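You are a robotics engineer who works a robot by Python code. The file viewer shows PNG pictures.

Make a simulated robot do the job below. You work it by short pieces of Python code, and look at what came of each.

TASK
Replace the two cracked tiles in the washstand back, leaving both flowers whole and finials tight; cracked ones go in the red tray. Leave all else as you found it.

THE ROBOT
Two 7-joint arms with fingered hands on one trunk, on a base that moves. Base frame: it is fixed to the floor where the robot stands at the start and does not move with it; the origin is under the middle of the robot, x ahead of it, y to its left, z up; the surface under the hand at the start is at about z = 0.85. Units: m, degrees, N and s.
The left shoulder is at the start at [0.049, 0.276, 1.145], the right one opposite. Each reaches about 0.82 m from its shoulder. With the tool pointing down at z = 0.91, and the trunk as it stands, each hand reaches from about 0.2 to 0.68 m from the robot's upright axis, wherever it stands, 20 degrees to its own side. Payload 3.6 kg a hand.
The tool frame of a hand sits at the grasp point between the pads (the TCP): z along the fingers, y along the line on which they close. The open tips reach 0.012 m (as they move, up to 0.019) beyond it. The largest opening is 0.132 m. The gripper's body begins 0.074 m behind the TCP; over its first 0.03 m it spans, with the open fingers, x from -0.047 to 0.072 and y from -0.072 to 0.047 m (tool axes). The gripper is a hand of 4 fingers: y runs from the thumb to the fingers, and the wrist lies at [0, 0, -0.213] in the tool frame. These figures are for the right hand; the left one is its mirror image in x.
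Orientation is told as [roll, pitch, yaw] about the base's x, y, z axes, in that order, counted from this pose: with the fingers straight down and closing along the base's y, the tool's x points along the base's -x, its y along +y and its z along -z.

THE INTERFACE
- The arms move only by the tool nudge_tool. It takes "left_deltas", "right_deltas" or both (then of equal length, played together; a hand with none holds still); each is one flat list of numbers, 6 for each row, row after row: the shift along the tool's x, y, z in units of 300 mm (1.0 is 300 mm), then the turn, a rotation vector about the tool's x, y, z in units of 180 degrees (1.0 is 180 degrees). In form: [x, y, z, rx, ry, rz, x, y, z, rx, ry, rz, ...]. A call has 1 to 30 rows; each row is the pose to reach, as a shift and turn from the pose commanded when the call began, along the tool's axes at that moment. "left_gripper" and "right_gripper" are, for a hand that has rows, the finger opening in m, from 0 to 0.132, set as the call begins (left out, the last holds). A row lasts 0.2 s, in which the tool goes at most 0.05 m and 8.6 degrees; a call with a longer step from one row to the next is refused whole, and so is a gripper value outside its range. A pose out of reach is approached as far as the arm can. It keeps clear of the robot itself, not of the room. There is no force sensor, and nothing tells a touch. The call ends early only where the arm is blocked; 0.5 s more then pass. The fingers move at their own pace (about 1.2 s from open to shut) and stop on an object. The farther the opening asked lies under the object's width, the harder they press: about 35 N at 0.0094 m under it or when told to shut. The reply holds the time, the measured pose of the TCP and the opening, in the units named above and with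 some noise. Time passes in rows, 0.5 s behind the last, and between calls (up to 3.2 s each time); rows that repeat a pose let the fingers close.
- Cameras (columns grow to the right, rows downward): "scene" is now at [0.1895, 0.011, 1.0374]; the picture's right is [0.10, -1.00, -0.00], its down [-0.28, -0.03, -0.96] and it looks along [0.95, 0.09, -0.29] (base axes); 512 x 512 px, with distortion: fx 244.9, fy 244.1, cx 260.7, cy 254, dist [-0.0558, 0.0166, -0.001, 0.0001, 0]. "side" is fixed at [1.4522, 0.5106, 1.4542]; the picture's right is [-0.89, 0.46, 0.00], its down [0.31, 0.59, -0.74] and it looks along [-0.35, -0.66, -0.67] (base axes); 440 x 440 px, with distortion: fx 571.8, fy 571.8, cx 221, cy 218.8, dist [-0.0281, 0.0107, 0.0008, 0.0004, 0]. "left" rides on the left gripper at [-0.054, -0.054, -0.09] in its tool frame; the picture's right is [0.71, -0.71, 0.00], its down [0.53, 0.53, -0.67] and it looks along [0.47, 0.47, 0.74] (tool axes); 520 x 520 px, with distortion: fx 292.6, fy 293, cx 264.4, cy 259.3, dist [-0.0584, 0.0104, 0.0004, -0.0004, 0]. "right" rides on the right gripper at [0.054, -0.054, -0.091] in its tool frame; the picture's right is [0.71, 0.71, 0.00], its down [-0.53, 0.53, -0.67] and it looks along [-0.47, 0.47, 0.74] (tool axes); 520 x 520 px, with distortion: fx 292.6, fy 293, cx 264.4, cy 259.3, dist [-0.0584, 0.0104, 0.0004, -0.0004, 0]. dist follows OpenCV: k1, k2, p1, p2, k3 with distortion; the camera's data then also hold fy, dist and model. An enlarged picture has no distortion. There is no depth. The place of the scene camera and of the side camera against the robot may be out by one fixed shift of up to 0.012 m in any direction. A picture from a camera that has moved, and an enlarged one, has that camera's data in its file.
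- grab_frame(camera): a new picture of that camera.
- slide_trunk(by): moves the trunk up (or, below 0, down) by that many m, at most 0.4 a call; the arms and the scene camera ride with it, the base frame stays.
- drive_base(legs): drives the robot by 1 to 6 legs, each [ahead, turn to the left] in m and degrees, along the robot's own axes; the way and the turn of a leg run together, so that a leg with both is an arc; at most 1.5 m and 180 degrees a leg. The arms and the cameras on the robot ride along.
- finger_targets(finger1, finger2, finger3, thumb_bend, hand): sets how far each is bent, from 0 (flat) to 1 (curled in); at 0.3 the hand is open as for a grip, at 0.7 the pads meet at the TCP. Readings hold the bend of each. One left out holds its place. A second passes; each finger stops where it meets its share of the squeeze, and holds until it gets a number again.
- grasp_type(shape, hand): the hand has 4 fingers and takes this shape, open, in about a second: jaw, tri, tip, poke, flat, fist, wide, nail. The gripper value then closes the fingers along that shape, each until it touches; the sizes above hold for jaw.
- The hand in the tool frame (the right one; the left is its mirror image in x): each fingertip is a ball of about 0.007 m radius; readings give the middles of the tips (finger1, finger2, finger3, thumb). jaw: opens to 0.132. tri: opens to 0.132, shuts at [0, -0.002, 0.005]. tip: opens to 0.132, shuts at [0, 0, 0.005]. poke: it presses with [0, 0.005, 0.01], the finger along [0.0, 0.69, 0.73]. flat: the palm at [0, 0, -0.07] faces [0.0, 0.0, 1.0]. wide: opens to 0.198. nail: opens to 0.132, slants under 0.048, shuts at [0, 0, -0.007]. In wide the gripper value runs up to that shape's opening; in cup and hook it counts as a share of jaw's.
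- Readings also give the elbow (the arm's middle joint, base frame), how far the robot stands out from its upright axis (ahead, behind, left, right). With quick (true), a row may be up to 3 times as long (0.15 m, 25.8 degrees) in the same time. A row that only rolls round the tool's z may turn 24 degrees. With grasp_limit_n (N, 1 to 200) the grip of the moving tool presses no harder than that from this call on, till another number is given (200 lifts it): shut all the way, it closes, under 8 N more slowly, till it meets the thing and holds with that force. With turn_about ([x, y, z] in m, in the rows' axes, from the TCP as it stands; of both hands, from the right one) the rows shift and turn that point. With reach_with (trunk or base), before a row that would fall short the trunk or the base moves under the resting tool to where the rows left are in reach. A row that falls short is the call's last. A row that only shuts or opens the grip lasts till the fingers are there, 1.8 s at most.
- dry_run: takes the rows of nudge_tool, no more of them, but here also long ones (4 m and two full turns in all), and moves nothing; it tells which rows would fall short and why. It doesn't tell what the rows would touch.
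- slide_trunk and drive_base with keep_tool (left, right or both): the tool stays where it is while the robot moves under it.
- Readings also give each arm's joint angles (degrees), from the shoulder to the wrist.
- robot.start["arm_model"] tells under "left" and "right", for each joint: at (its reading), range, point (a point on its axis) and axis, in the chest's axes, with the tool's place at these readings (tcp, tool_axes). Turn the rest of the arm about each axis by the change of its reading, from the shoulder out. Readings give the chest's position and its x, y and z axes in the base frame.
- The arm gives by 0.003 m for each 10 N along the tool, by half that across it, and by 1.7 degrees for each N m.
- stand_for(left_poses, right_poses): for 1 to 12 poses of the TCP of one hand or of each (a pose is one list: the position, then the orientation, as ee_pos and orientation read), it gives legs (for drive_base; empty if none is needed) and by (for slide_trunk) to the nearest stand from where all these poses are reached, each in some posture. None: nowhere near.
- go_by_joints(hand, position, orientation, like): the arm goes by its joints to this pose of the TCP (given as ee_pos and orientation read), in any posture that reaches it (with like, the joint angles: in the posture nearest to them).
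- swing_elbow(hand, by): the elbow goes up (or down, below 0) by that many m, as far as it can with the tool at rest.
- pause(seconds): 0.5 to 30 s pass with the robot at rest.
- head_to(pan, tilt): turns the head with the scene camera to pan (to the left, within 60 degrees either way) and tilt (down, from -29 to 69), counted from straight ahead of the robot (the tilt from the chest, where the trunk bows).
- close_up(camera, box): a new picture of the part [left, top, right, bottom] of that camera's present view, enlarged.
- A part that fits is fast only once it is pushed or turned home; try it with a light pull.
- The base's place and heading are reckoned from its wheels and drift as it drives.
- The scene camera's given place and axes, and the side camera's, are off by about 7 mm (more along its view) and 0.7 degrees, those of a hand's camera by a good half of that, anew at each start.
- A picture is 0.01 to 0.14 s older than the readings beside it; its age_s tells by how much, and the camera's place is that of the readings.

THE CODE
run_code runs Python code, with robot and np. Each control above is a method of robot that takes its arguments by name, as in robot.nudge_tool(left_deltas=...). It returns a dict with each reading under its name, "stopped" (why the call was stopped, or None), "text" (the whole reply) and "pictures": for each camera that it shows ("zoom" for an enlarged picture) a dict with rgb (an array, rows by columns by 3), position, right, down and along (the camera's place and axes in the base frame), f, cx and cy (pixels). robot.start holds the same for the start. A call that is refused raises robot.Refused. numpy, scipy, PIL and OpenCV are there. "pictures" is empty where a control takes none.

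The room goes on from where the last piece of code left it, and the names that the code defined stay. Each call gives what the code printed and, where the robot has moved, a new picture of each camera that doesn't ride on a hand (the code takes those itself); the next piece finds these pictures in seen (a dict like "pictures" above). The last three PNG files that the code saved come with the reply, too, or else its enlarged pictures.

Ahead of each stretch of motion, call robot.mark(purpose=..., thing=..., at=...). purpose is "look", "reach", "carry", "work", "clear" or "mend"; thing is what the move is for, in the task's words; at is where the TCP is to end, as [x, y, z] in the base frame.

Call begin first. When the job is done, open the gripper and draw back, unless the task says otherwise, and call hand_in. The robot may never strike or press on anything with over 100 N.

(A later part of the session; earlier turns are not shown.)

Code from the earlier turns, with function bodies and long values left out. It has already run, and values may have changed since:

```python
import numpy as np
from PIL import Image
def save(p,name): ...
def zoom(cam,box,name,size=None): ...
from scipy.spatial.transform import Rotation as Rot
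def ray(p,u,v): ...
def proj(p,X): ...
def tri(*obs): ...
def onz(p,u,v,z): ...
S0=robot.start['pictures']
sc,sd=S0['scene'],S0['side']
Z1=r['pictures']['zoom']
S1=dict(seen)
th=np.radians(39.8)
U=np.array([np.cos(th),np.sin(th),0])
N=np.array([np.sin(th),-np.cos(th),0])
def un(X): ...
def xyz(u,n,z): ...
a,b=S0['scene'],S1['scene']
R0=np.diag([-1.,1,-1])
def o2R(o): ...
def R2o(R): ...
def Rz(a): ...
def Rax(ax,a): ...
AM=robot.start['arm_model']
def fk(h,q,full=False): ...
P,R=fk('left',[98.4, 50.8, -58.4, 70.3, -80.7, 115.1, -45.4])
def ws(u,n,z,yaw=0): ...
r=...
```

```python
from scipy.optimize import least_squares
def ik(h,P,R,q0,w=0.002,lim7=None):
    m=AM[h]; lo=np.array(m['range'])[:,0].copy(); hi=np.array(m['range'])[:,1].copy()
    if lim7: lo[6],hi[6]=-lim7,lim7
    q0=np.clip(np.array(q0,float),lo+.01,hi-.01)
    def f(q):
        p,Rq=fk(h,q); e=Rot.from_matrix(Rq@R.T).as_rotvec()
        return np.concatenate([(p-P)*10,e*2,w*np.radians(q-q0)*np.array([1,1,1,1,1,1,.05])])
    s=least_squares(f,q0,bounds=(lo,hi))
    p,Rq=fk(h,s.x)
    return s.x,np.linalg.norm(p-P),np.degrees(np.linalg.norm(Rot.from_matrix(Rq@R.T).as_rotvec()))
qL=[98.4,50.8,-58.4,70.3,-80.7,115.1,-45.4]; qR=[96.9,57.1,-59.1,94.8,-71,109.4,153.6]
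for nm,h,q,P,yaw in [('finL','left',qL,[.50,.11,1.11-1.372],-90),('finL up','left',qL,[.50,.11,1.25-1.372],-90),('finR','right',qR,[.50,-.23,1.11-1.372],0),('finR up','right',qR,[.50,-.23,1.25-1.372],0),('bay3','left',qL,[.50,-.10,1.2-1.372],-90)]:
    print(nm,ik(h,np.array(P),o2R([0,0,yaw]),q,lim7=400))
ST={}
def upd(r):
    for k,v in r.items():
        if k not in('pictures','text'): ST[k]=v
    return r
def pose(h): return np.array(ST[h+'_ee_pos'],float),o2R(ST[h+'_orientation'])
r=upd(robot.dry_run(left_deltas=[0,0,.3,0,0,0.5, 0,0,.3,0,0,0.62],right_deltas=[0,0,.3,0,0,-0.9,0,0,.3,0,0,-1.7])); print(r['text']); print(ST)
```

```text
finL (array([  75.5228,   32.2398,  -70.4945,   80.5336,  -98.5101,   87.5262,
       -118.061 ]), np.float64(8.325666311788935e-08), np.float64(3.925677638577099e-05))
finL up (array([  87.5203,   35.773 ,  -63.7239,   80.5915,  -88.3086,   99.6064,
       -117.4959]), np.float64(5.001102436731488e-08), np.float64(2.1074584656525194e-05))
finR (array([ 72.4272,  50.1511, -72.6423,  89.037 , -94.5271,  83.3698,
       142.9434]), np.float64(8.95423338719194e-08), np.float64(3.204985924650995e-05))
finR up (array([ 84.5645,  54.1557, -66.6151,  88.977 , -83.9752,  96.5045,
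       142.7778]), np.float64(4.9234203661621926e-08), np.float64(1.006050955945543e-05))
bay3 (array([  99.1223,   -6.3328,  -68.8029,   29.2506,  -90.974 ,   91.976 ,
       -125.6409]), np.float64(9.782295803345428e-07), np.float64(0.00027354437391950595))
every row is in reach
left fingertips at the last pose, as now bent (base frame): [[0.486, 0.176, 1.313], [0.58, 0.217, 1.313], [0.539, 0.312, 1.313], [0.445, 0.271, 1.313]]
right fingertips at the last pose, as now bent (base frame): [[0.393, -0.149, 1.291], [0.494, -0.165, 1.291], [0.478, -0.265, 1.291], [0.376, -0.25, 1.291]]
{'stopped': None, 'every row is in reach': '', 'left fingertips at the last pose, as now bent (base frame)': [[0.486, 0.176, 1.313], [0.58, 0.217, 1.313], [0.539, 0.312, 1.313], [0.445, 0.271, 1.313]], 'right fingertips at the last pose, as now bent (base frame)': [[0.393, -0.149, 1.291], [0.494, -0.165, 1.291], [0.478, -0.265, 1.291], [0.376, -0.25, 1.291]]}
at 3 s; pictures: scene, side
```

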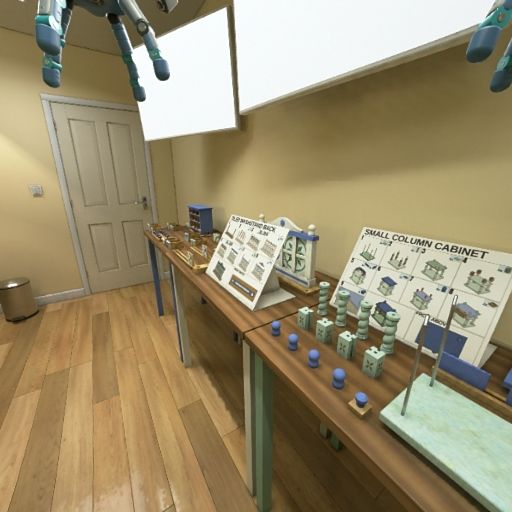

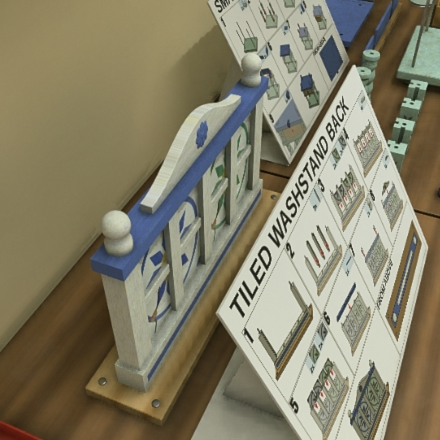

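```python
from scipy.spatial.transform import Slerp
def dense(P0,R0_,wps,blend=0.04,n=40):
    Ps=[np.array(P0,float)]; Rs=[R0_]
    for w in wps:
        Ps.append(np.array(w[0],float) if w[0] is not None else Ps[-1]); Rs.append(w[1] if len(w)>1 and w[1] is not None else Rs[-1])
    m=len(Ps)-1
    sl=Slerp(np.arange(m+1),Rot.from_matrix(np.array(Rs)))
    Ps=np.array(Ps); L=np.linalg.norm(np.diff(Ps,axis=0),axis=1)
    ts=np.linspace(0,m,m*n+1)
    lin=lambda t: np.array([np.interp(t,np.arange(m+1),Ps[:,k]) for k in range(3)]).T
    out=lin(ts)
    bl=blend if hasattr(blend,'__len__') else [blend]*(m-1)
    for i in range(1,m):
        if L[i-1]<1e-6 or L[i]<1e-6 or bl[i-1]<=0: continue
        a=min(.5,bl[i-1]/L[i-1]); b_=min(.5,bl[i-1]/L[i])
        A,B,C=lin(i-a),Ps[i],lin(i+b_)
        for j,t in enumerate(ts):
            if i-a<t<i+b_:
                s=(t-(i-a))/a*.5 if t<=i else .5+(t-i)/b_*.5
                out[j]=(1-s)**2*A+2*s*(1-s)*B+s*s*C
    return ts,out,sl
def timing(ts,out,sl,v,w):
    Rr=sl(ts); dp=np.linalg.norm(np.diff(out,axis=0),axis=1); da=np.degrees((Rr[:-1].inv()*Rr[1:]).magnitude())
    vv=np.array(v)[np.minimum(ts[:-1].astype(int),len(v)-1)] if hasattr(v,'__len__') else v
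    c=np.maximum(dp/vv,da/w)+1e-9
    return np.concatenate([[0],np.cumsum(c)])
def prof(n,ramp=2):
    sp=np.array([min(1,(i+1)/(ramp+1),(n-i)/(ramp+1)) for i in range(n)]); return sp
def plan(h,wps,v=0.04,w=8.0,blend=0.04,n=None,start=None,ramp=2):
    P0,Rs=start if start is not None else pose(h)
    ts,out,sl=dense(P0,Rs,wps,blend); c=timing(ts,out,sl,v,w)
    if n is None:
        n=1
        while prof(n,ramp).sum()<c[-1]: n+=1
    s=np.cumsum(prof(n,ramp)); s=s/s[-1]*c[-1]
    t=np.clip(np.interp(s,c,ts),0,ts[-1])
    P=np.array([np.interp(t,ts,out[:,k]) for k in range(3)]).T
    return list(zip(P,sl(t).as_matrix()))
def torows(P0,Rs,rows):
    o=[]
    for P,R in rows:
        o+=list(Rs.T@(P-P0)/0.3)+list(Rot.from_matrix(Rs.T@R).as_rotvec()/np.pi)
    return [float(x) for x in o]
def show(r,hs=('left','right')):
    print('t',r.get('time_s'),'stopped',r['stopped'])
    for h in hs:
        if h+'_ee_pos' in r:
            o=np.array(r[h+'_orientation']); 
            print(h,'unz',un(r[h+'_ee_pos']),'ori',o,'open',r[h+'_opening'],r[h+'_shape'],'bend',r[h+'_bend'],'q',r[h+'_joint angles'])
def run(L=None,R=None,lg=None,rg=None,dry=False,starts=None,quiet=False,**kw):
    rows={h:x for h,x in (('left',L),('right',R)) if x is not None}
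    n=max(len(x) for x in rows.values())
    rows={h:x+[x[-1]]*(n-len(x)) for h,x in rows.items()}
    st={h:(starts[h] if starts and h in starts else pose(h)) for h in rows}
    if dry:
        k=max(1,int(np.ceil(n/29))); idx=sorted(set(list(range(k-1,n,k))+[n-1]))
        r=robot.dry_run(**{h+'_deltas':torows(*st[h],[rows[h][i] for i in idx]) for h in rows}); print(n,'rows:',r['text'].split('\n')[0:4]); return r
    nc=int(np.ceil(n/30)); per=int(np.ceil(n/nc))
    for i in range(0,n,per):
        a={h+'_deltas':torows(*st[h],rows[h][i:i+per]) for h in rows}
        if i==0:
            if lg is not None: a['left_gripper']=lg
            if rg is not None: a['right_gripper']=rg
        r=upd(robot.nudge_tool(**a,**kw))
        for h in rows: st[h]=rows[h][min(i+per,n)-1]; CMD[h]=st[h]
        if r['stopped']: print('STOPPED',r['stopped']); break
    if not quiet: show(r,list(rows))
    return r
def both(lw,rw,**kw):
    n=max(len(plan('left',lw,**kw)),len(plan('right',rw,**kw)))
    return plan('left',lw,n=n,**kw),plan('right',rw,n=n,**kw)
CMD={}
ST.update({'left_ee_pos':[0.5152,0.2445,1.4056],'left_orientation':[0,.1,0],'right_ee_pos':[0.4366,-0.2069,1.3827],'right_orientation':[0,.2,0]})
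Lr,Rr=both([([0.48,0.13,1.25],o2R([0,0,-132]))],[([0.48,-0.21,1.25],o2R([0,0,-15]))])
run(Lr,Rr,dry=True)
robot.mark(purpose='reach',thing='finials',at=[0.48,0.13,1.25])
r=run(Lr,Rr)
zoom('scene',[60,0,360,300],'a.png',1024)
```

```text
19 rows: ['every row is in reach', 'left fingertips at the last pose, as now bent (base frame): [[0.429, 0.075, 1.247], [0.532, 0.08, 1.247], [0.527, 0.184, 1.247], [0.423, 0.178, 1.247]]', 'right fingertips at the last pose, as now bent (base frame): [[0.41, -0.191, 1.248], [0.498, -0.141, 1.248], [0.549, -0.229, 1.248], [0.461, -0.281, 1.248]]']
t 8.4 stopped None
left unz [0.4495 0.2077 1.2522] ori [  -0.1    0.1 -131.7] open 0.1318 jaw bend [0.3, 0.3, 0.3, 0.3] q [90.2, 42.5, -69.2, 89.4, -82.7, 95.5, -156.0]
right unz [0.2342 0.4661 1.253 ] ori [  0.2  -0.4 -14.8] open 0.132 jaw bend [0.3, 0.3, 0.3, 0.3] q [93.2, 56.6, -78.2, 95.7, -77.2, 88.7, 162.8]
at 8 s; pictures: scene, side, a.png
```

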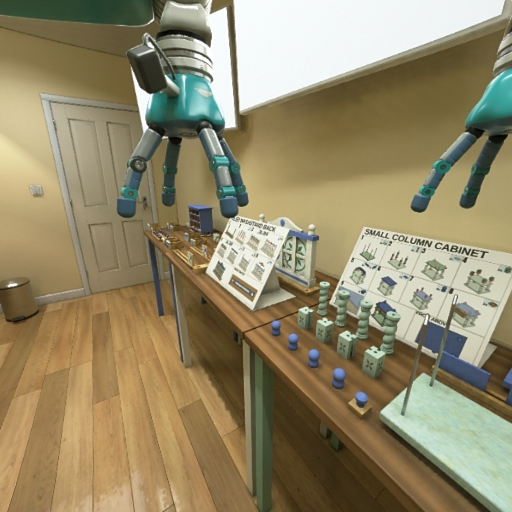

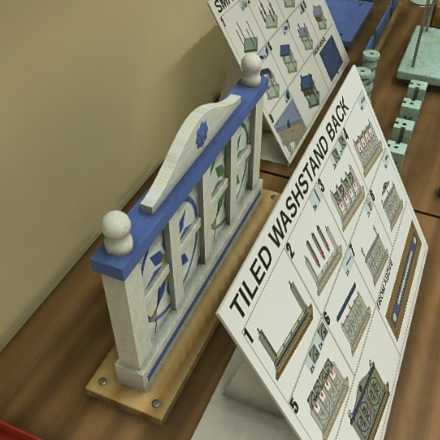

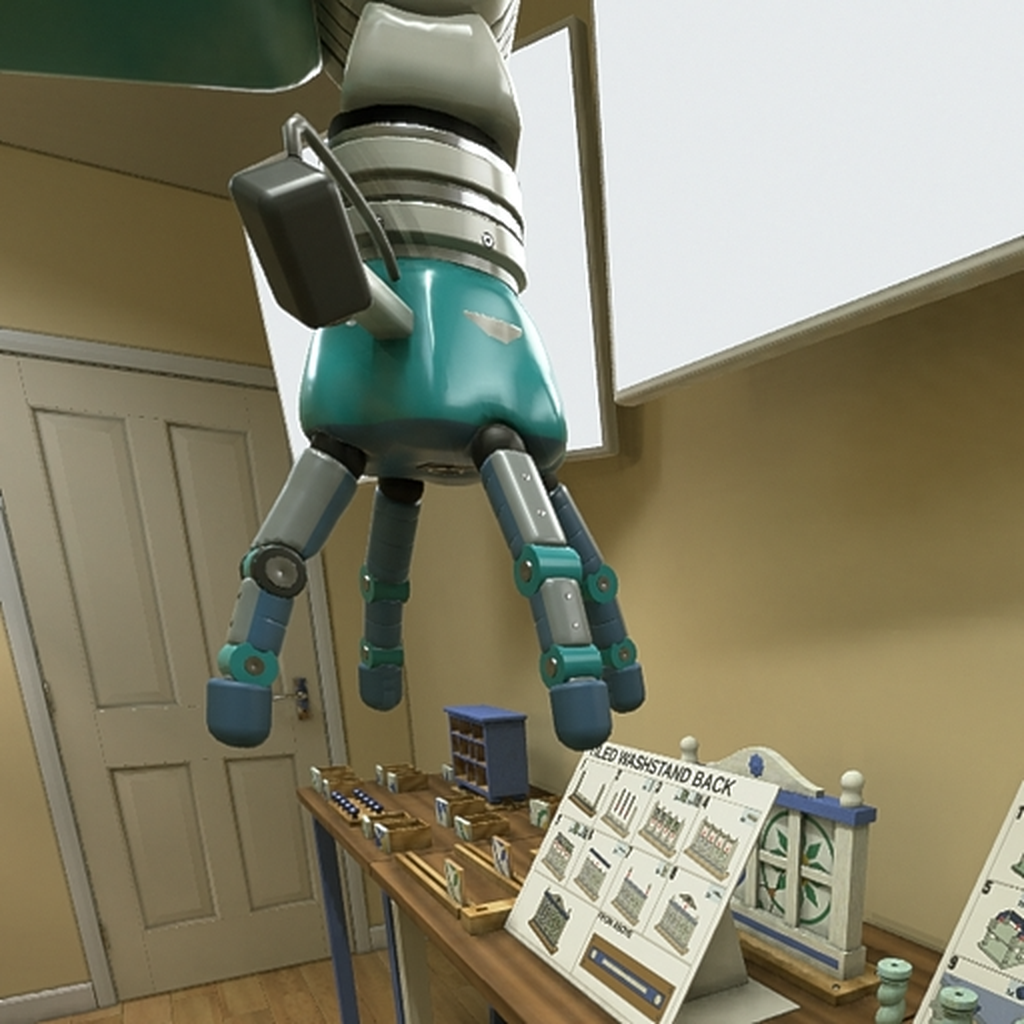

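```python
HL=zoom('scene',[110,60,270,220],'a.png',1024); HLpose=pose('left')
HR=zoom('scene',[380,70,512,220],'b.png',1024); HRpose=pose('right')
print(HL['rgb'].shape,HL['f'],HL['cx'],HL['cy'])
P,R=HLpose
for t in ST['left_fingertips']: print(proj(HL,P+R@np.array(t))*2)
print('tcp',proj(HL,P)*2,'palm',proj(HL,P+R@np.array([0,0,-.07]))*2)
S2=dict(seen)
r=robot.grab_frame(camera='left'); save(r['pictures']['left'],'c.png')
```

```text
(512, 512, 3) 745.1 480.1 615.7
[[ 728.6708 1057.6789]]
[[811.0994 982.4657]]
[[376.5377 977.7823]]
[[ 122.9862 1055.2358]]
tcp [[518.4571 984.015 ]] palm [[487.602  606.9052]]
at 8 s; pictures: a.png, b.png, c.png
```

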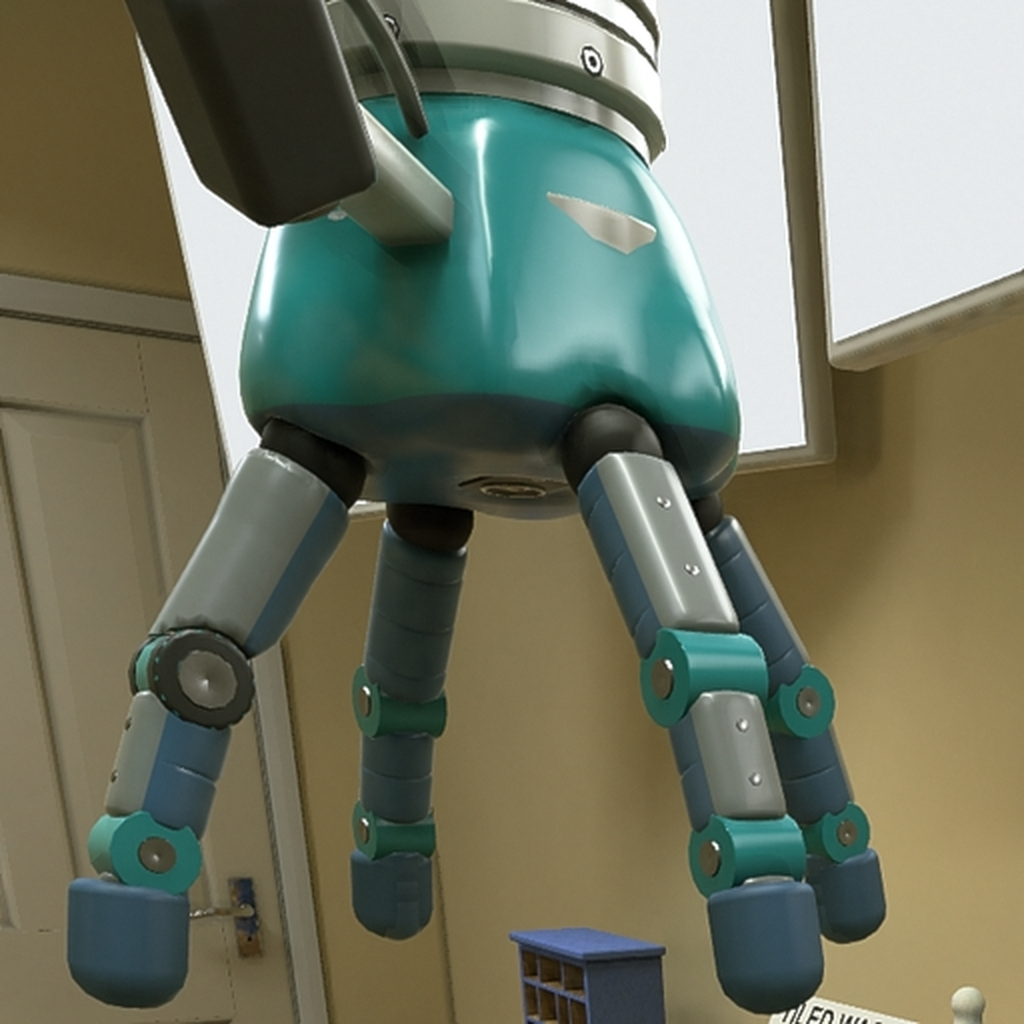

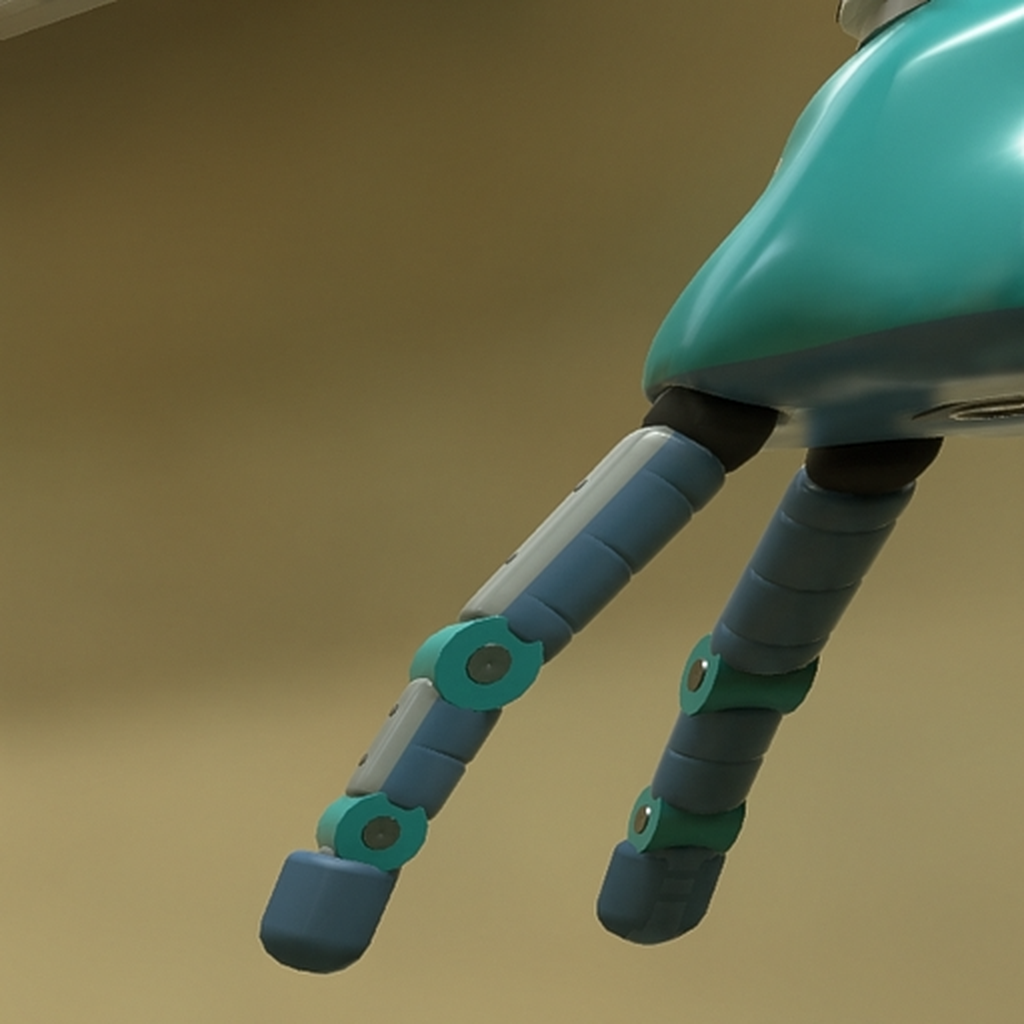

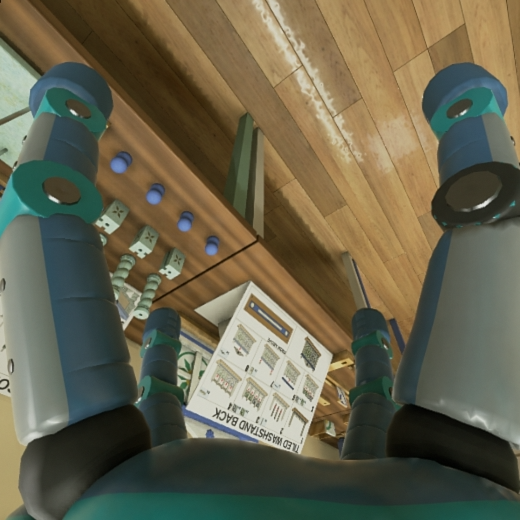

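```python
robot.mark(purpose='reach',thing='washstand back',at=list(xyz(1.13,0.60,1.25)))
r=upd(robot.drive_base(legs=[[0.15,48],[0.665,0],[0.308,-99]])); print(r['text'])
r=upd(robot.head_to(pan=10,tilt=52)); show(r)
x,y,hd=ST['robot x, y, heading']; print(un([x,y,0]),hd)
```

```text
time_s: 19.2
left_ee_pos: [1.3555, 0.3082, 1.2523]
left_orientation: [0.4, -0.2, 178.2]
left_opening: 0.1318
left_shape: jaw
left_bend: [0.3, 0.3, 0.3, 0.3]
left_fingertips: [[-0.0734, 0.0001, 0.0053], [-0.0003, 0.0728, 0.0057], [0.0735, 0.0006, 0.0055], [-0.0001, -0.0728, 0.0059]]
left_joint angles: [90.1, 42.5, -69.1, 89.5, -82.7, 95.2, -156.0]
left_elbow: [1.45, 0.5776, 1.4388]
right_ee_pos: [1.0966, 0.0926, 1.2549]
right_orientation: [-0.1, -0.2, -64.8]
right_opening: 0.132
right_shape: jaw
right_bend: [0.3, 0.3, 0.3, 0.3]
right_fingertips: [[0.0719, -0.0001, 0.005], [0.0005, 0.0727, 0.0046], [-0.071, 0.0, 0.0049], [0.0004, -0.0724, 0.0049]]
right_joint angles: [93.2, 56.7, -78.1, 95.4, -76.9, 89.1, 162.4]
right_elbow: [0.8043, 0.0783, 1.4631]
trunk travel left (down, up): [-0.65, 0.026]
robot x, y, heading: [0.952, 0.5878, -50.0]
stands out: [0.556, 0.257, 0.446, 0.503]
chest position: [0.9514, 0.5942, 1.3733]
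chest axes: [[0.6417, -0.767, 0.0002], [0.767, 0.6417, -0.004], [0.003, 0.0027, 1.0]]
head pan, tilt: [5.6, 16.5]
cut short: leg 3
t 20.6 stopped None
left unz [1.2341 0.6328 1.2504] ori [  0.1  -0.3 178.3] open 0.1318 jaw bend [0.3, 0.3, 0.3, 0.3] q [89.9, 42.8, -68.9, 89.6, -82.6, 95.2, -156.1]
right unz [0.8964 0.6331 1.2525] ori [ -0.2   0.  -64.4] open 0.1321 jaw bend [0.3, 0.3, 0.3, 0.3] q [93.2, 56.3, -78.0, 95.2, -77.0, 89.2, 162.4]
[1.1028 0.1533 0.    ] -49.8
at 21 s; pictures: scene, side
```

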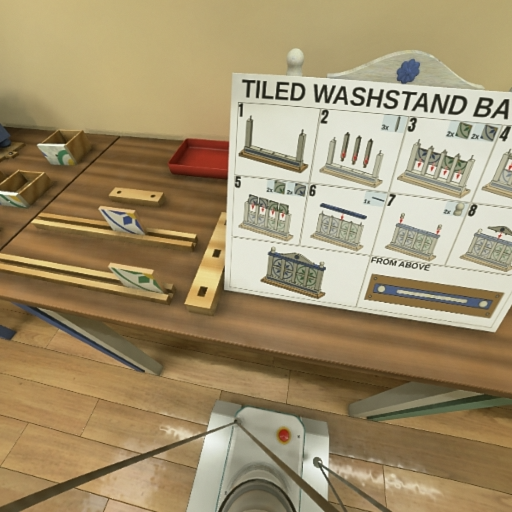

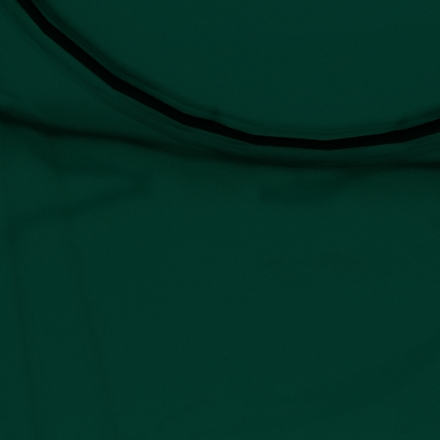

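```python
print({k:v for k,v in ST.items() if 'left' not in k and 'right' not in k})
S3=dict(seen); c=S3['scene']; print(c['position'],un(c['position']),c['along'])
print('finL predicted',proj(c,xyz(1.128,.7755,1.1175)))
print('sheet tl predicted',proj(c,xyz(1.1904,.6533,1.1396)))
for nm,uv in dict(edge1=(5,298),edge2=(250,350),edge3=(505,392),sbl=(223,289),sbr=(497,332)).items(): print(nm,un(onz(c,*uv,.862)))
for nm,uv in dict(legR=(352,415),legR2=(347,405),legL=(160,372)).items(): print(nm,un(onz(c,*uv,0.012)))
L3=robot.grab_frame(camera='left')['pictures']['left']; R3=robot.grab_frame(camera='right')['pictures']['right']
Image.fromarray(np.hstack([L3['rgb'],R3['rgb']])).resize((1560,780),Image.LANCZOS).save('a.png')
zoom('scene',[0,100,256,356],'b.png',1024)
zoom('scene',[130,330,400,512],'c.png',1024)
```

```text
{'stopped': None, 'every row is in reach': '', 'time_s': 20.6, 'robot x, y, heading': [0.9454, 0.5882, -49.8], 'stands out': [0.558, 0.26, 0.443, 0.506], 'chest position': [0.9469, 0.588, 1.3725], 'chest axes': [[0.6425, -0.7663, -0.002], [0.7663, 0.6425, -0.0002], [0.0014, -0.0014, 1.0]], 'head pan, tilt': [10.1, 51.9], 'cut short': 'leg 3'}
[1.0628 0.4737 1.2258] [1.1198 0.3164 1.2258] [ 0.4717 -0.3948 -0.7884]
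finL predicted [[308.8434  64.5132]]
sheet tl predicted [[252.6165  68.3119]]
edge1 [1.5853 0.4223 0.862 ]
edge2 [1.1541 0.4183 0.862 ]
edge3 [0.8035 0.4204 0.862 ]
sbl [1.2199 0.5098 0.862 ]
sbr [0.7801 0.5084 0.862 ]
legR [0.7541 0.4633 0.012 ]
legR2 [0.7744 0.4978 0.012 ]
legL [1.6241 0.4794 0.012 ]
at 21 s; pictures: a.png, b.png, c.png
```

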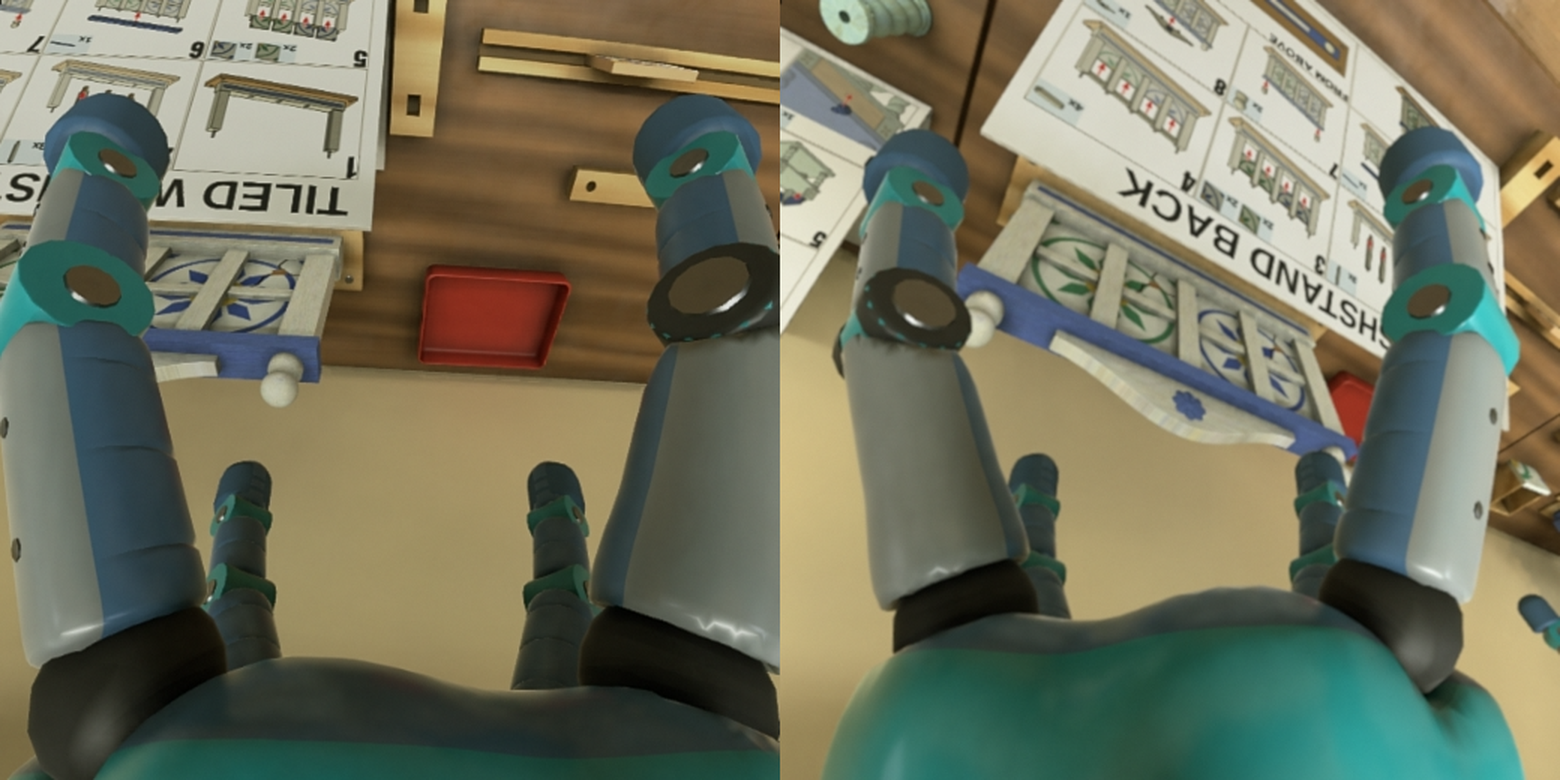

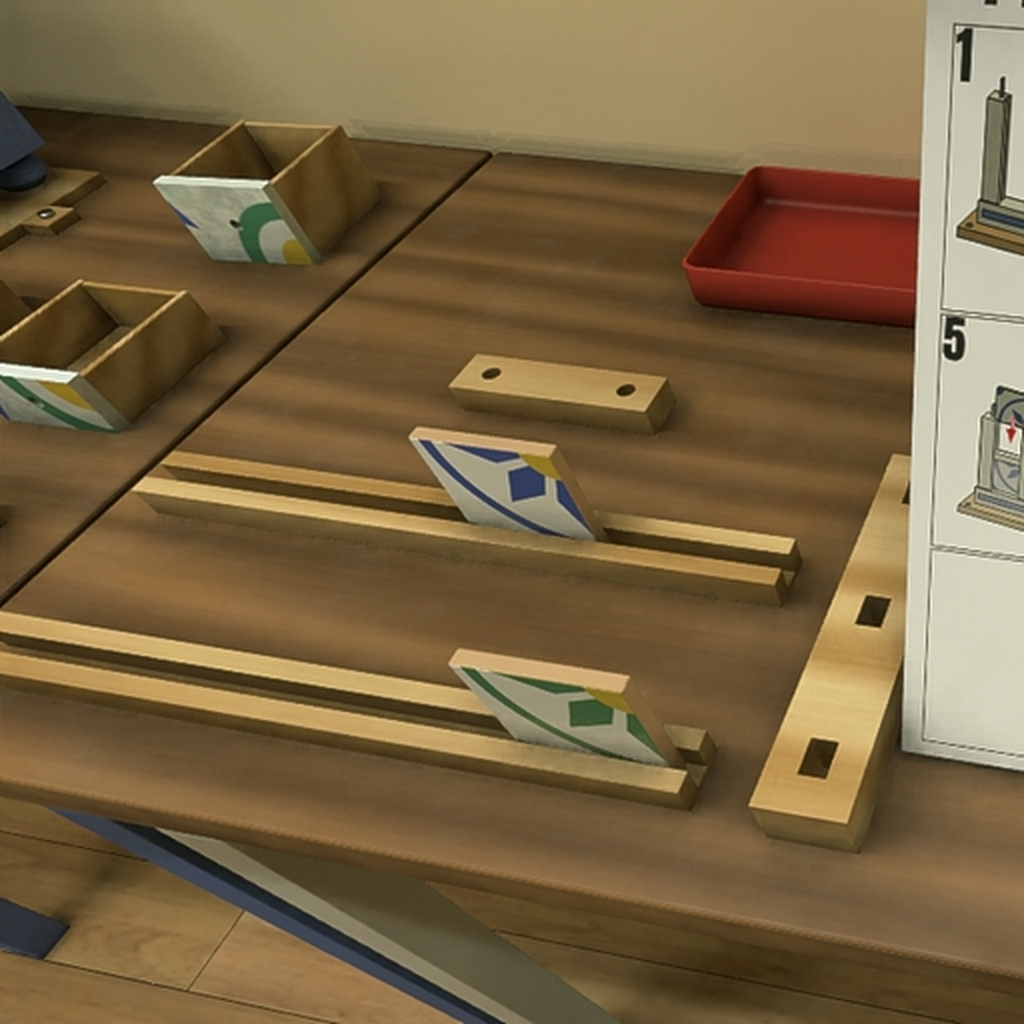

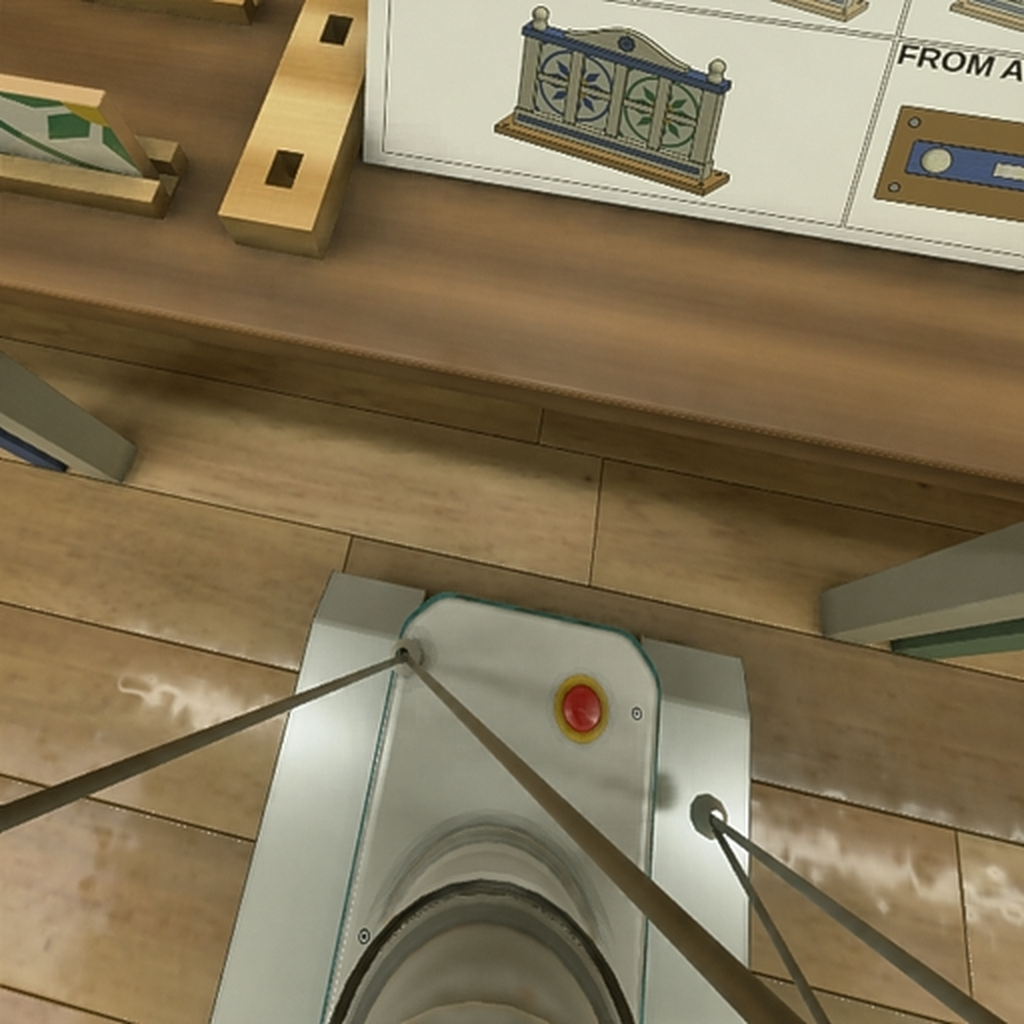

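```python
def plane(p,a,b):
    o,d1=ray(p,*a); _,d2=ray(p,*b); n=np.cross(d1,d2); n/=np.linalg.norm(n); return n,n@o
def line_at(pl1,pl2,z):
    return np.linalg.solve(np.array([pl1[0],pl2[0],[0,0,1]]),np.array([pl1[1],pl2[1],z]))
print('anchor',tri((S0['left'],371,102),(S0['right'],404,59)))
for la,ra in [((416,110),(520,13)),((432,189),(520,77))]:
    p1=plane(S0['left'],(371,102),la); p2=plane(S0['right'],(404,59),ra)
    print([line_at(p1,p2,z) for z in (0.25,0.6,0.85,1.0)])
x,y,hd=ST['robot x, y, heading']
def rob(X): return Rz(-hd)@(np.array(X)-np.array([x,y,0]))
for uv in [(237,422),(0,508),(335,512),(100,470),(290,470)]:
    print(uv,[rob(onz(c,*uv,z)) for z in (0.25,0.6,0.85,1.0)])
ZL=zoom('left',[90,120,250,280],'a.png',1024)
ZR=zoom('right',[100,100,400,320],'b.png',1400)
ZT=zoom('left',[250,100,450,260],'c.png',1000)
```

```text
anchor (array([0.1652, 0.1121, 0.225 ]), [0.0094, 0.0094])
[array([0.1546, 0.1087, 0.25  ]), array([0.1419, 0.0163, 0.6   ]), array([ 0.1329, -0.0496,  0.85  ]), array([ 0.1274, -0.0892,  1.    ])]
[array([0.1634, 0.1173, 0.25  ]), array([0.1106, 0.1401, 0.6   ]), array([0.0729, 0.1565, 0.85  ]), array([0.0503, 0.1662, 1.    ])]
(237, 422) [array([0.1951, 0.102 , 0.25  ]), array([0.1837, 0.071 , 0.6   ]), array([0.1755, 0.049 , 0.85  ]), array([0.1706, 0.0357, 1.    ])]
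(0, 508) [array([-0.1237,  0.7205,  0.25  ]), array([-0.0208,  0.4677,  0.6   ]), array([0.0527, 0.2872, 0.85  ]), array([0.0968, 0.1788, 1.    ])]
(335, 512) [array([ 0.0292, -0.2215,  0.25  ]), array([ 0.0772, -0.1364,  0.6   ]), array([ 0.1116, -0.0756,  0.85  ]), array([ 0.1322, -0.0391,  1.    ])]
(100, 470) [array([-0.0048,  0.4882,  0.25  ]), array([0.0555, 0.3187, 0.6   ]), array([0.0985, 0.1977, 0.85  ]), array([0.1243, 0.1251, 1.    ])]
(290, 470) [array([ 0.1001, -0.0858,  0.25  ]), array([ 0.1227, -0.0494,  0.6   ]), array([ 0.1389, -0.0234,  0.85  ]), array([ 0.1486, -0.0077,  1.    ])]
at 21 s; pictures: a.png, b.png, c.png
```

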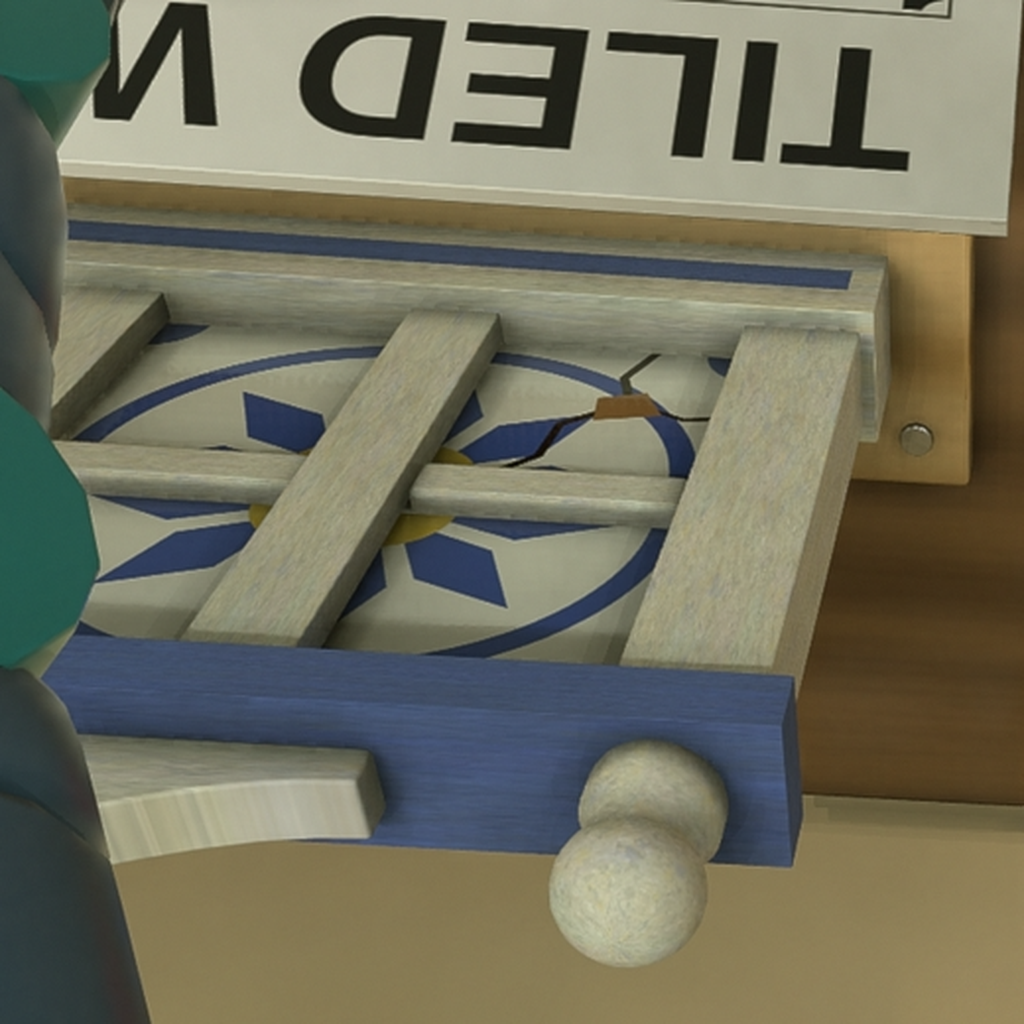

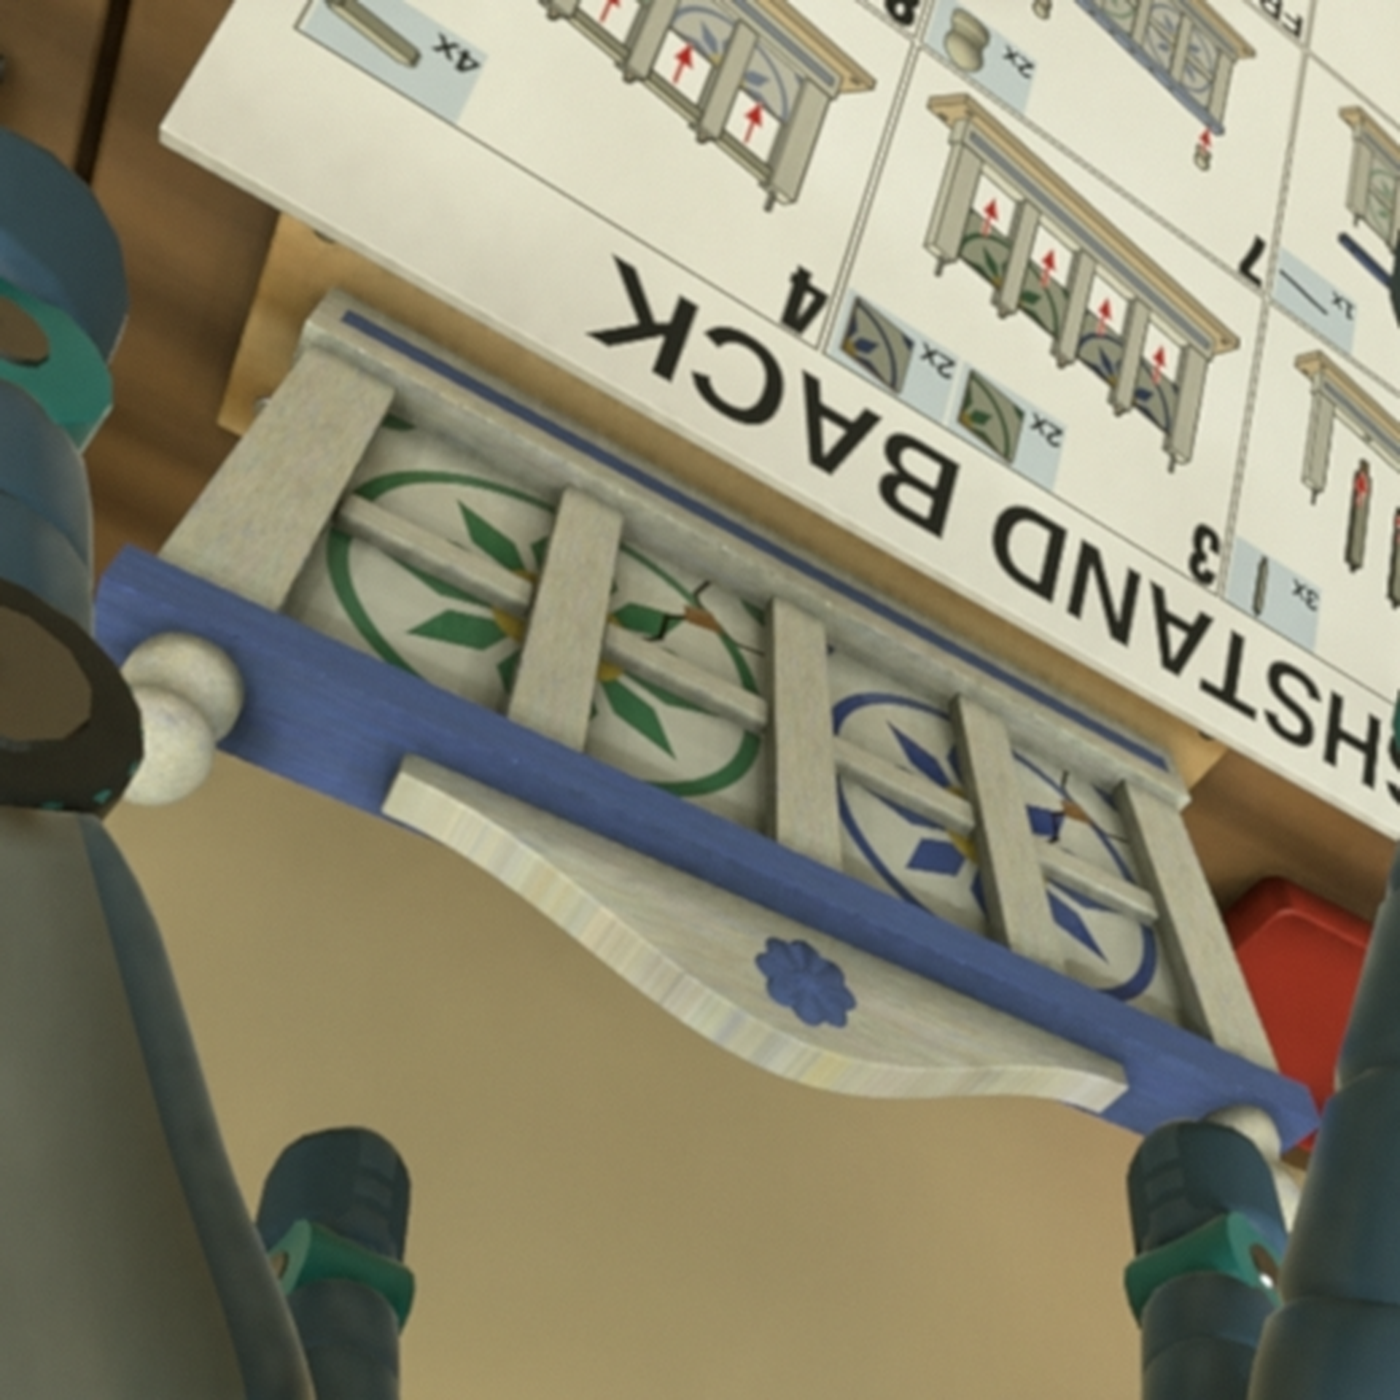

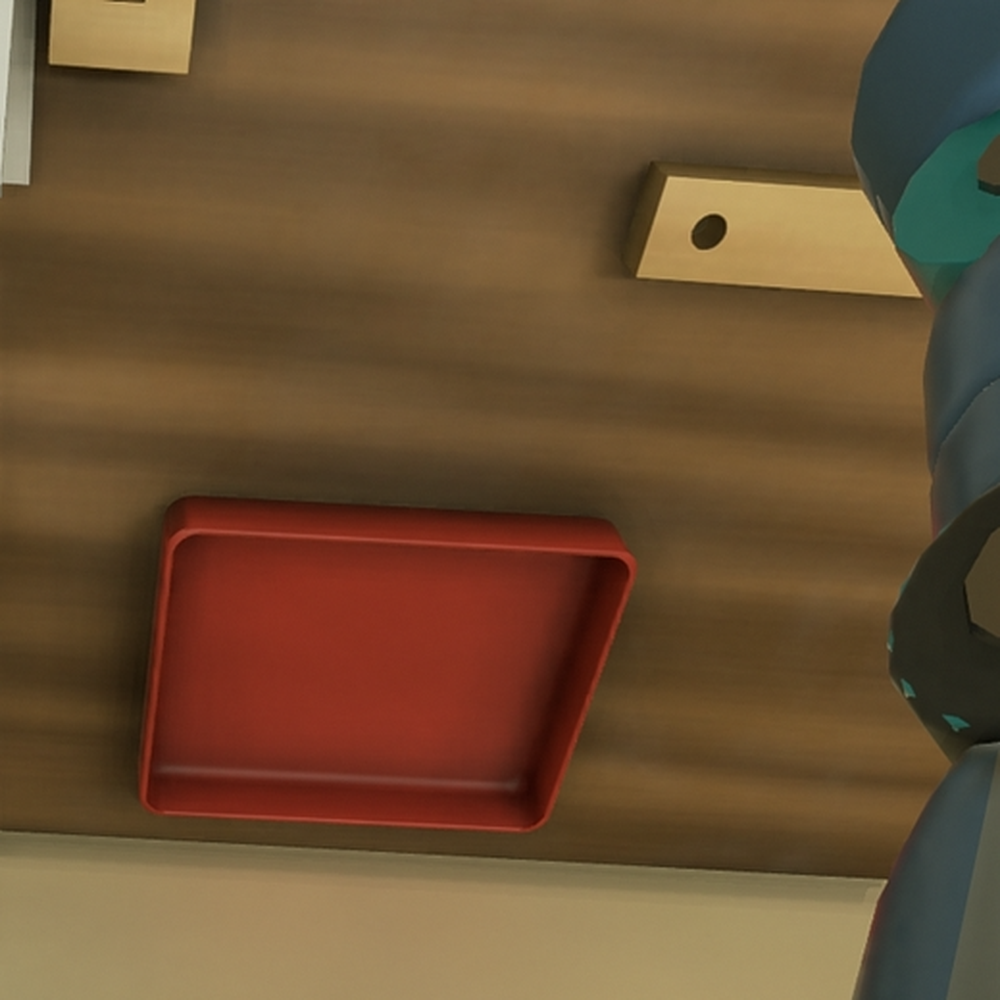

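```python
def rescale(p,size):
    q=dict(p); s=size/p['rgb'].shape[1]
    q['rgb']=np.array(Image.fromarray(p['rgb']).resize((size,int(round(s*p['rgb'].shape[0]))),Image.LANCZOS))
    q['f']=p['f']*s; q['cx']=(p['cx']+.5)*s-.5; q['cy']=(p['cy']+.5)*s-.5
    if 'fy' in p: q['fy']=p['fy']*s
    return q
def zoom(cam,box,name,size=1024):
    p=robot.close_up(camera=cam,box=box)['pictures']['zoom']; p=rescale(p,size); p['cam']=cam
    if cam in('left','right'): p['hand']=pose(cam)
    if name: save(p,name)
    return p
ZL=rescale(ZL,1024); ZR=rescale(ZR,1400); ZT=rescale(ZT,1000)
print({k:v for k,v in ZL.items() if k!='rgb'})
for nm,l,r_ in [('post bot in',(747,327),(1130,780)),('post bot out',(859,333),(1178,808)),('m1 bot r',(411,309),(961,694)),('m1 bot l',(499,313),(999,713)),('m2 bot l',(163,293),(821,619)),('crest end',(365,754),(1127,1086)),('rail tf',(784,725),(1322,1125)),('rail bf',(793,677),(1304,1085)),('petal tip',(506,606),(1105,960)),('petal2',(244,392),(888,722))]:
    X,e=tri((ZL,*l),(ZR,*r_)); print(nm,un(X),e)
```

```text
{'position': array([1.3019, 0.3595, 1.3419]), 'right': array([ 0.7281,  0.6854, -0.005 ]), 'down': array([ 0.5133, -0.5404,  0.6668]), 'along': array([ 0.4543, -0.4881, -0.7452]), 'f': 1808.5415384615385, 'cx': 1113.4938461538463, 'cy': 891.7584615384617, 'age_s': 0.027}
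post bot in [1.1456 0.7651 0.895 ] [0.0011, 0.0011]
post bot out [1.1741 0.7666 0.8922] [0.0007, 0.0007]
m1 bot r [1.0603 0.7655 0.8974] [0.0003, 0.0003]
m1 bot l [1.0809 0.7674 0.8921] [0.0005, 0.0005]
m2 bot l [0.9968 0.7664 0.8955] [0.0001, 0.0001]
crest end [1.1028 0.7705 1.0758] [0.0006, 0.0006]
rail tf [1.1793 0.763  1.0664] [0.0017, 0.0017]
rail bf [1.1786 0.7635 1.0495] [0.002, 0.002]
petal tip [1.1121 0.7753 1.0135] [0.0016, 0.0016]
petal2 [1.0286 0.7732 0.9322] [0.0003, 0.0003]
at 21 s; pictures: none, as the robot has not moved
```

```python
def onn(p,u,v,n):
    o,d=ray(p,u,v); return o+d*(n-o@N)/(d@N)
for nm,uv in dict(post_bot_in=(747,327),post_bot_out=(859,333),post_top_in=(621,665),post_top_out=(772,673),m1_bot_r=(411,309),m1_bot_l=(499,313),m1_top_r=(179,640),m1_top_l=(295,645),m2_bot_l=(163,293)).items():
    print('L',nm,un(onn(ZL,*uv,0.7655)))
for nm,uv in dict(postR_out=(312,345),postR_in=(394,392),postR_top_out=(159,556),postR_top_in=(276,611),m3r=(568,487),m3l=(623,516),m3tr=(507,718),m3tl=(585,753),m2r=(774,595),m2l=(821,619),m1r=(961,694),m1l=(999,713),pl_in=(1130,780)).items():
    print('R',nm,un(onn(ZR,*uv,0.7655)))
zt=1.0655
for nm,uv in dict(rail_tf=(784,725),rail_tb=(793,865),crest_base_f=(379,752),crest_base_b=(385,808),fin_base=(654,810)).items(): print(nm,un(onz(ZL,*uv,zt)))
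for nm,uv in dict(m1_tile=(503,345),plinth_front=(872,311),plinth_back=(861,440)).items(): print(nm,un(onz(ZL,*uv,0.894)))
for nn in (0.768,0.769,0.770):
  for nm,uv in dict(bar_bot_front=(426,463),bar_top_front=(412,487)).items(): print(nn,nm,un(onn(ZL,*uv,nn)))
for nm,uv in dict(bar_top_tile=(412,511),tile_bot=(503,345)).items(): print(nm,un(onn(ZL,*uv,0.7745)))
print('ball',un(onn(ZL,628,890,0.779)),78/ZL['f']*np.linalg.norm(onn(ZL,628,890,0.779)-ZL['position']))
print('ballR',un(onn(ZR,155,745,0.779)))
print('sheet top',un(onz(ZL,1007,236,1.126)),un(onz(ZR,160,138,1.126)))
for uv in [(170,535),(636,556),(545,832),(140,812)]: print('tray',un(onz(ZT,*uv,0.875)))
for uv in [(0,832),(880,878)]: print('wall',un(onz(ZT,*uv,0.85)))
for uv in [(637,277),(667,176),(709,231)]: print('crest holder',un(onz(ZT,*uv,0.866)))
```

```text
L post_bot_in [1.1459 0.7655 0.8968]
L post_bot_out [1.1747 0.7655 0.8964]
L post_top_in [1.145  0.7655 1.0492]
L post_top_out [1.1744 0.7655 1.0493]
L m1_bot_r [1.0604 0.7655 0.898 ]
L m1_bot_l [1.0826 0.7655 0.8973]
L m1_top_r [1.0598 0.7655 1.0487]
L m1_top_l [1.0819 0.7655 1.0483]
L m2_bot_l [0.9977 0.7655 0.8973]
R postR_out [0.8027 0.7655 0.8996]
R postR_in [0.8307 0.7655 0.9013]
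R postR_top_out [0.8046 0.7655 1.0475]
R postR_top_in [0.833  0.7655 1.0475]
R m3r [0.8934 0.7655 0.9017]
R m3l [0.9144 0.7655 0.9011]
R m3tr [0.8942 0.7655 1.0469]
R m3tl [0.9167 0.7655 1.0462]
R m2r [0.9758 0.7655 0.8988]
R m2l [0.9962 0.7655 0.8976]
R m1r [1.0605 0.7655 0.8967]
R m1l [1.0792 0.7655 0.8952]
R pl_in [1.1475 0.7655 0.8914]
rail_tf [1.179  0.7658 1.0655]
rail_tb [1.1787 0.8011 1.0655]
crest_base_f [1.1008 0.7773 1.0655]
crest_base_b [1.0991 0.7913 1.0655]
fin_base [1.1521 0.7884 1.0655]
m1_tile [1.0811 0.7758 0.894 ]
plinth_front [1.1779 0.7604 0.894 ]
plinth_back [1.1739 0.7973 0.894 ]
0.768 bar_bot_front [1.0846 0.768  0.9711]
0.768 bar_top_front [1.0846 0.768  0.982 ]
0.769 bar_bot_front [1.0839 0.769  0.9693]
0.769 bar_top_front [1.0839 0.769  0.9803]
0.77 bar_bot_front [1.0832 0.77   0.9675]
0.77 bar_top_front [1.0832 0.77   0.9786]
bar_top_tile [1.0832 0.7745 0.9814]
tile_bot [1.082  0.7745 0.8967]
ball [1.155  0.779  1.0995] 0.014539688773543252
ballR [0.8236 0.779  1.0962]
sheet top [1.2217 0.6446 1.126 ] [0.8033 0.6477 1.126 ]
tray [1.2786 0.7966 0.875 ]
tray [1.4491 0.7942 0.875 ]
tray [1.453 0.924 0.875]
tray [1.2797 0.9243 0.875 ]
wall [1.2205 0.9595 0.85  ]
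wall [1.6266 0.9606 0.85  ]
crest holder [1.421  0.7007 0.866 ]
crest holder [1.4204 0.6705 0.866 ]
crest holder [1.4392 0.6854 0.866 ]
at 21 s; pictures: none, as the robot has not moved
```

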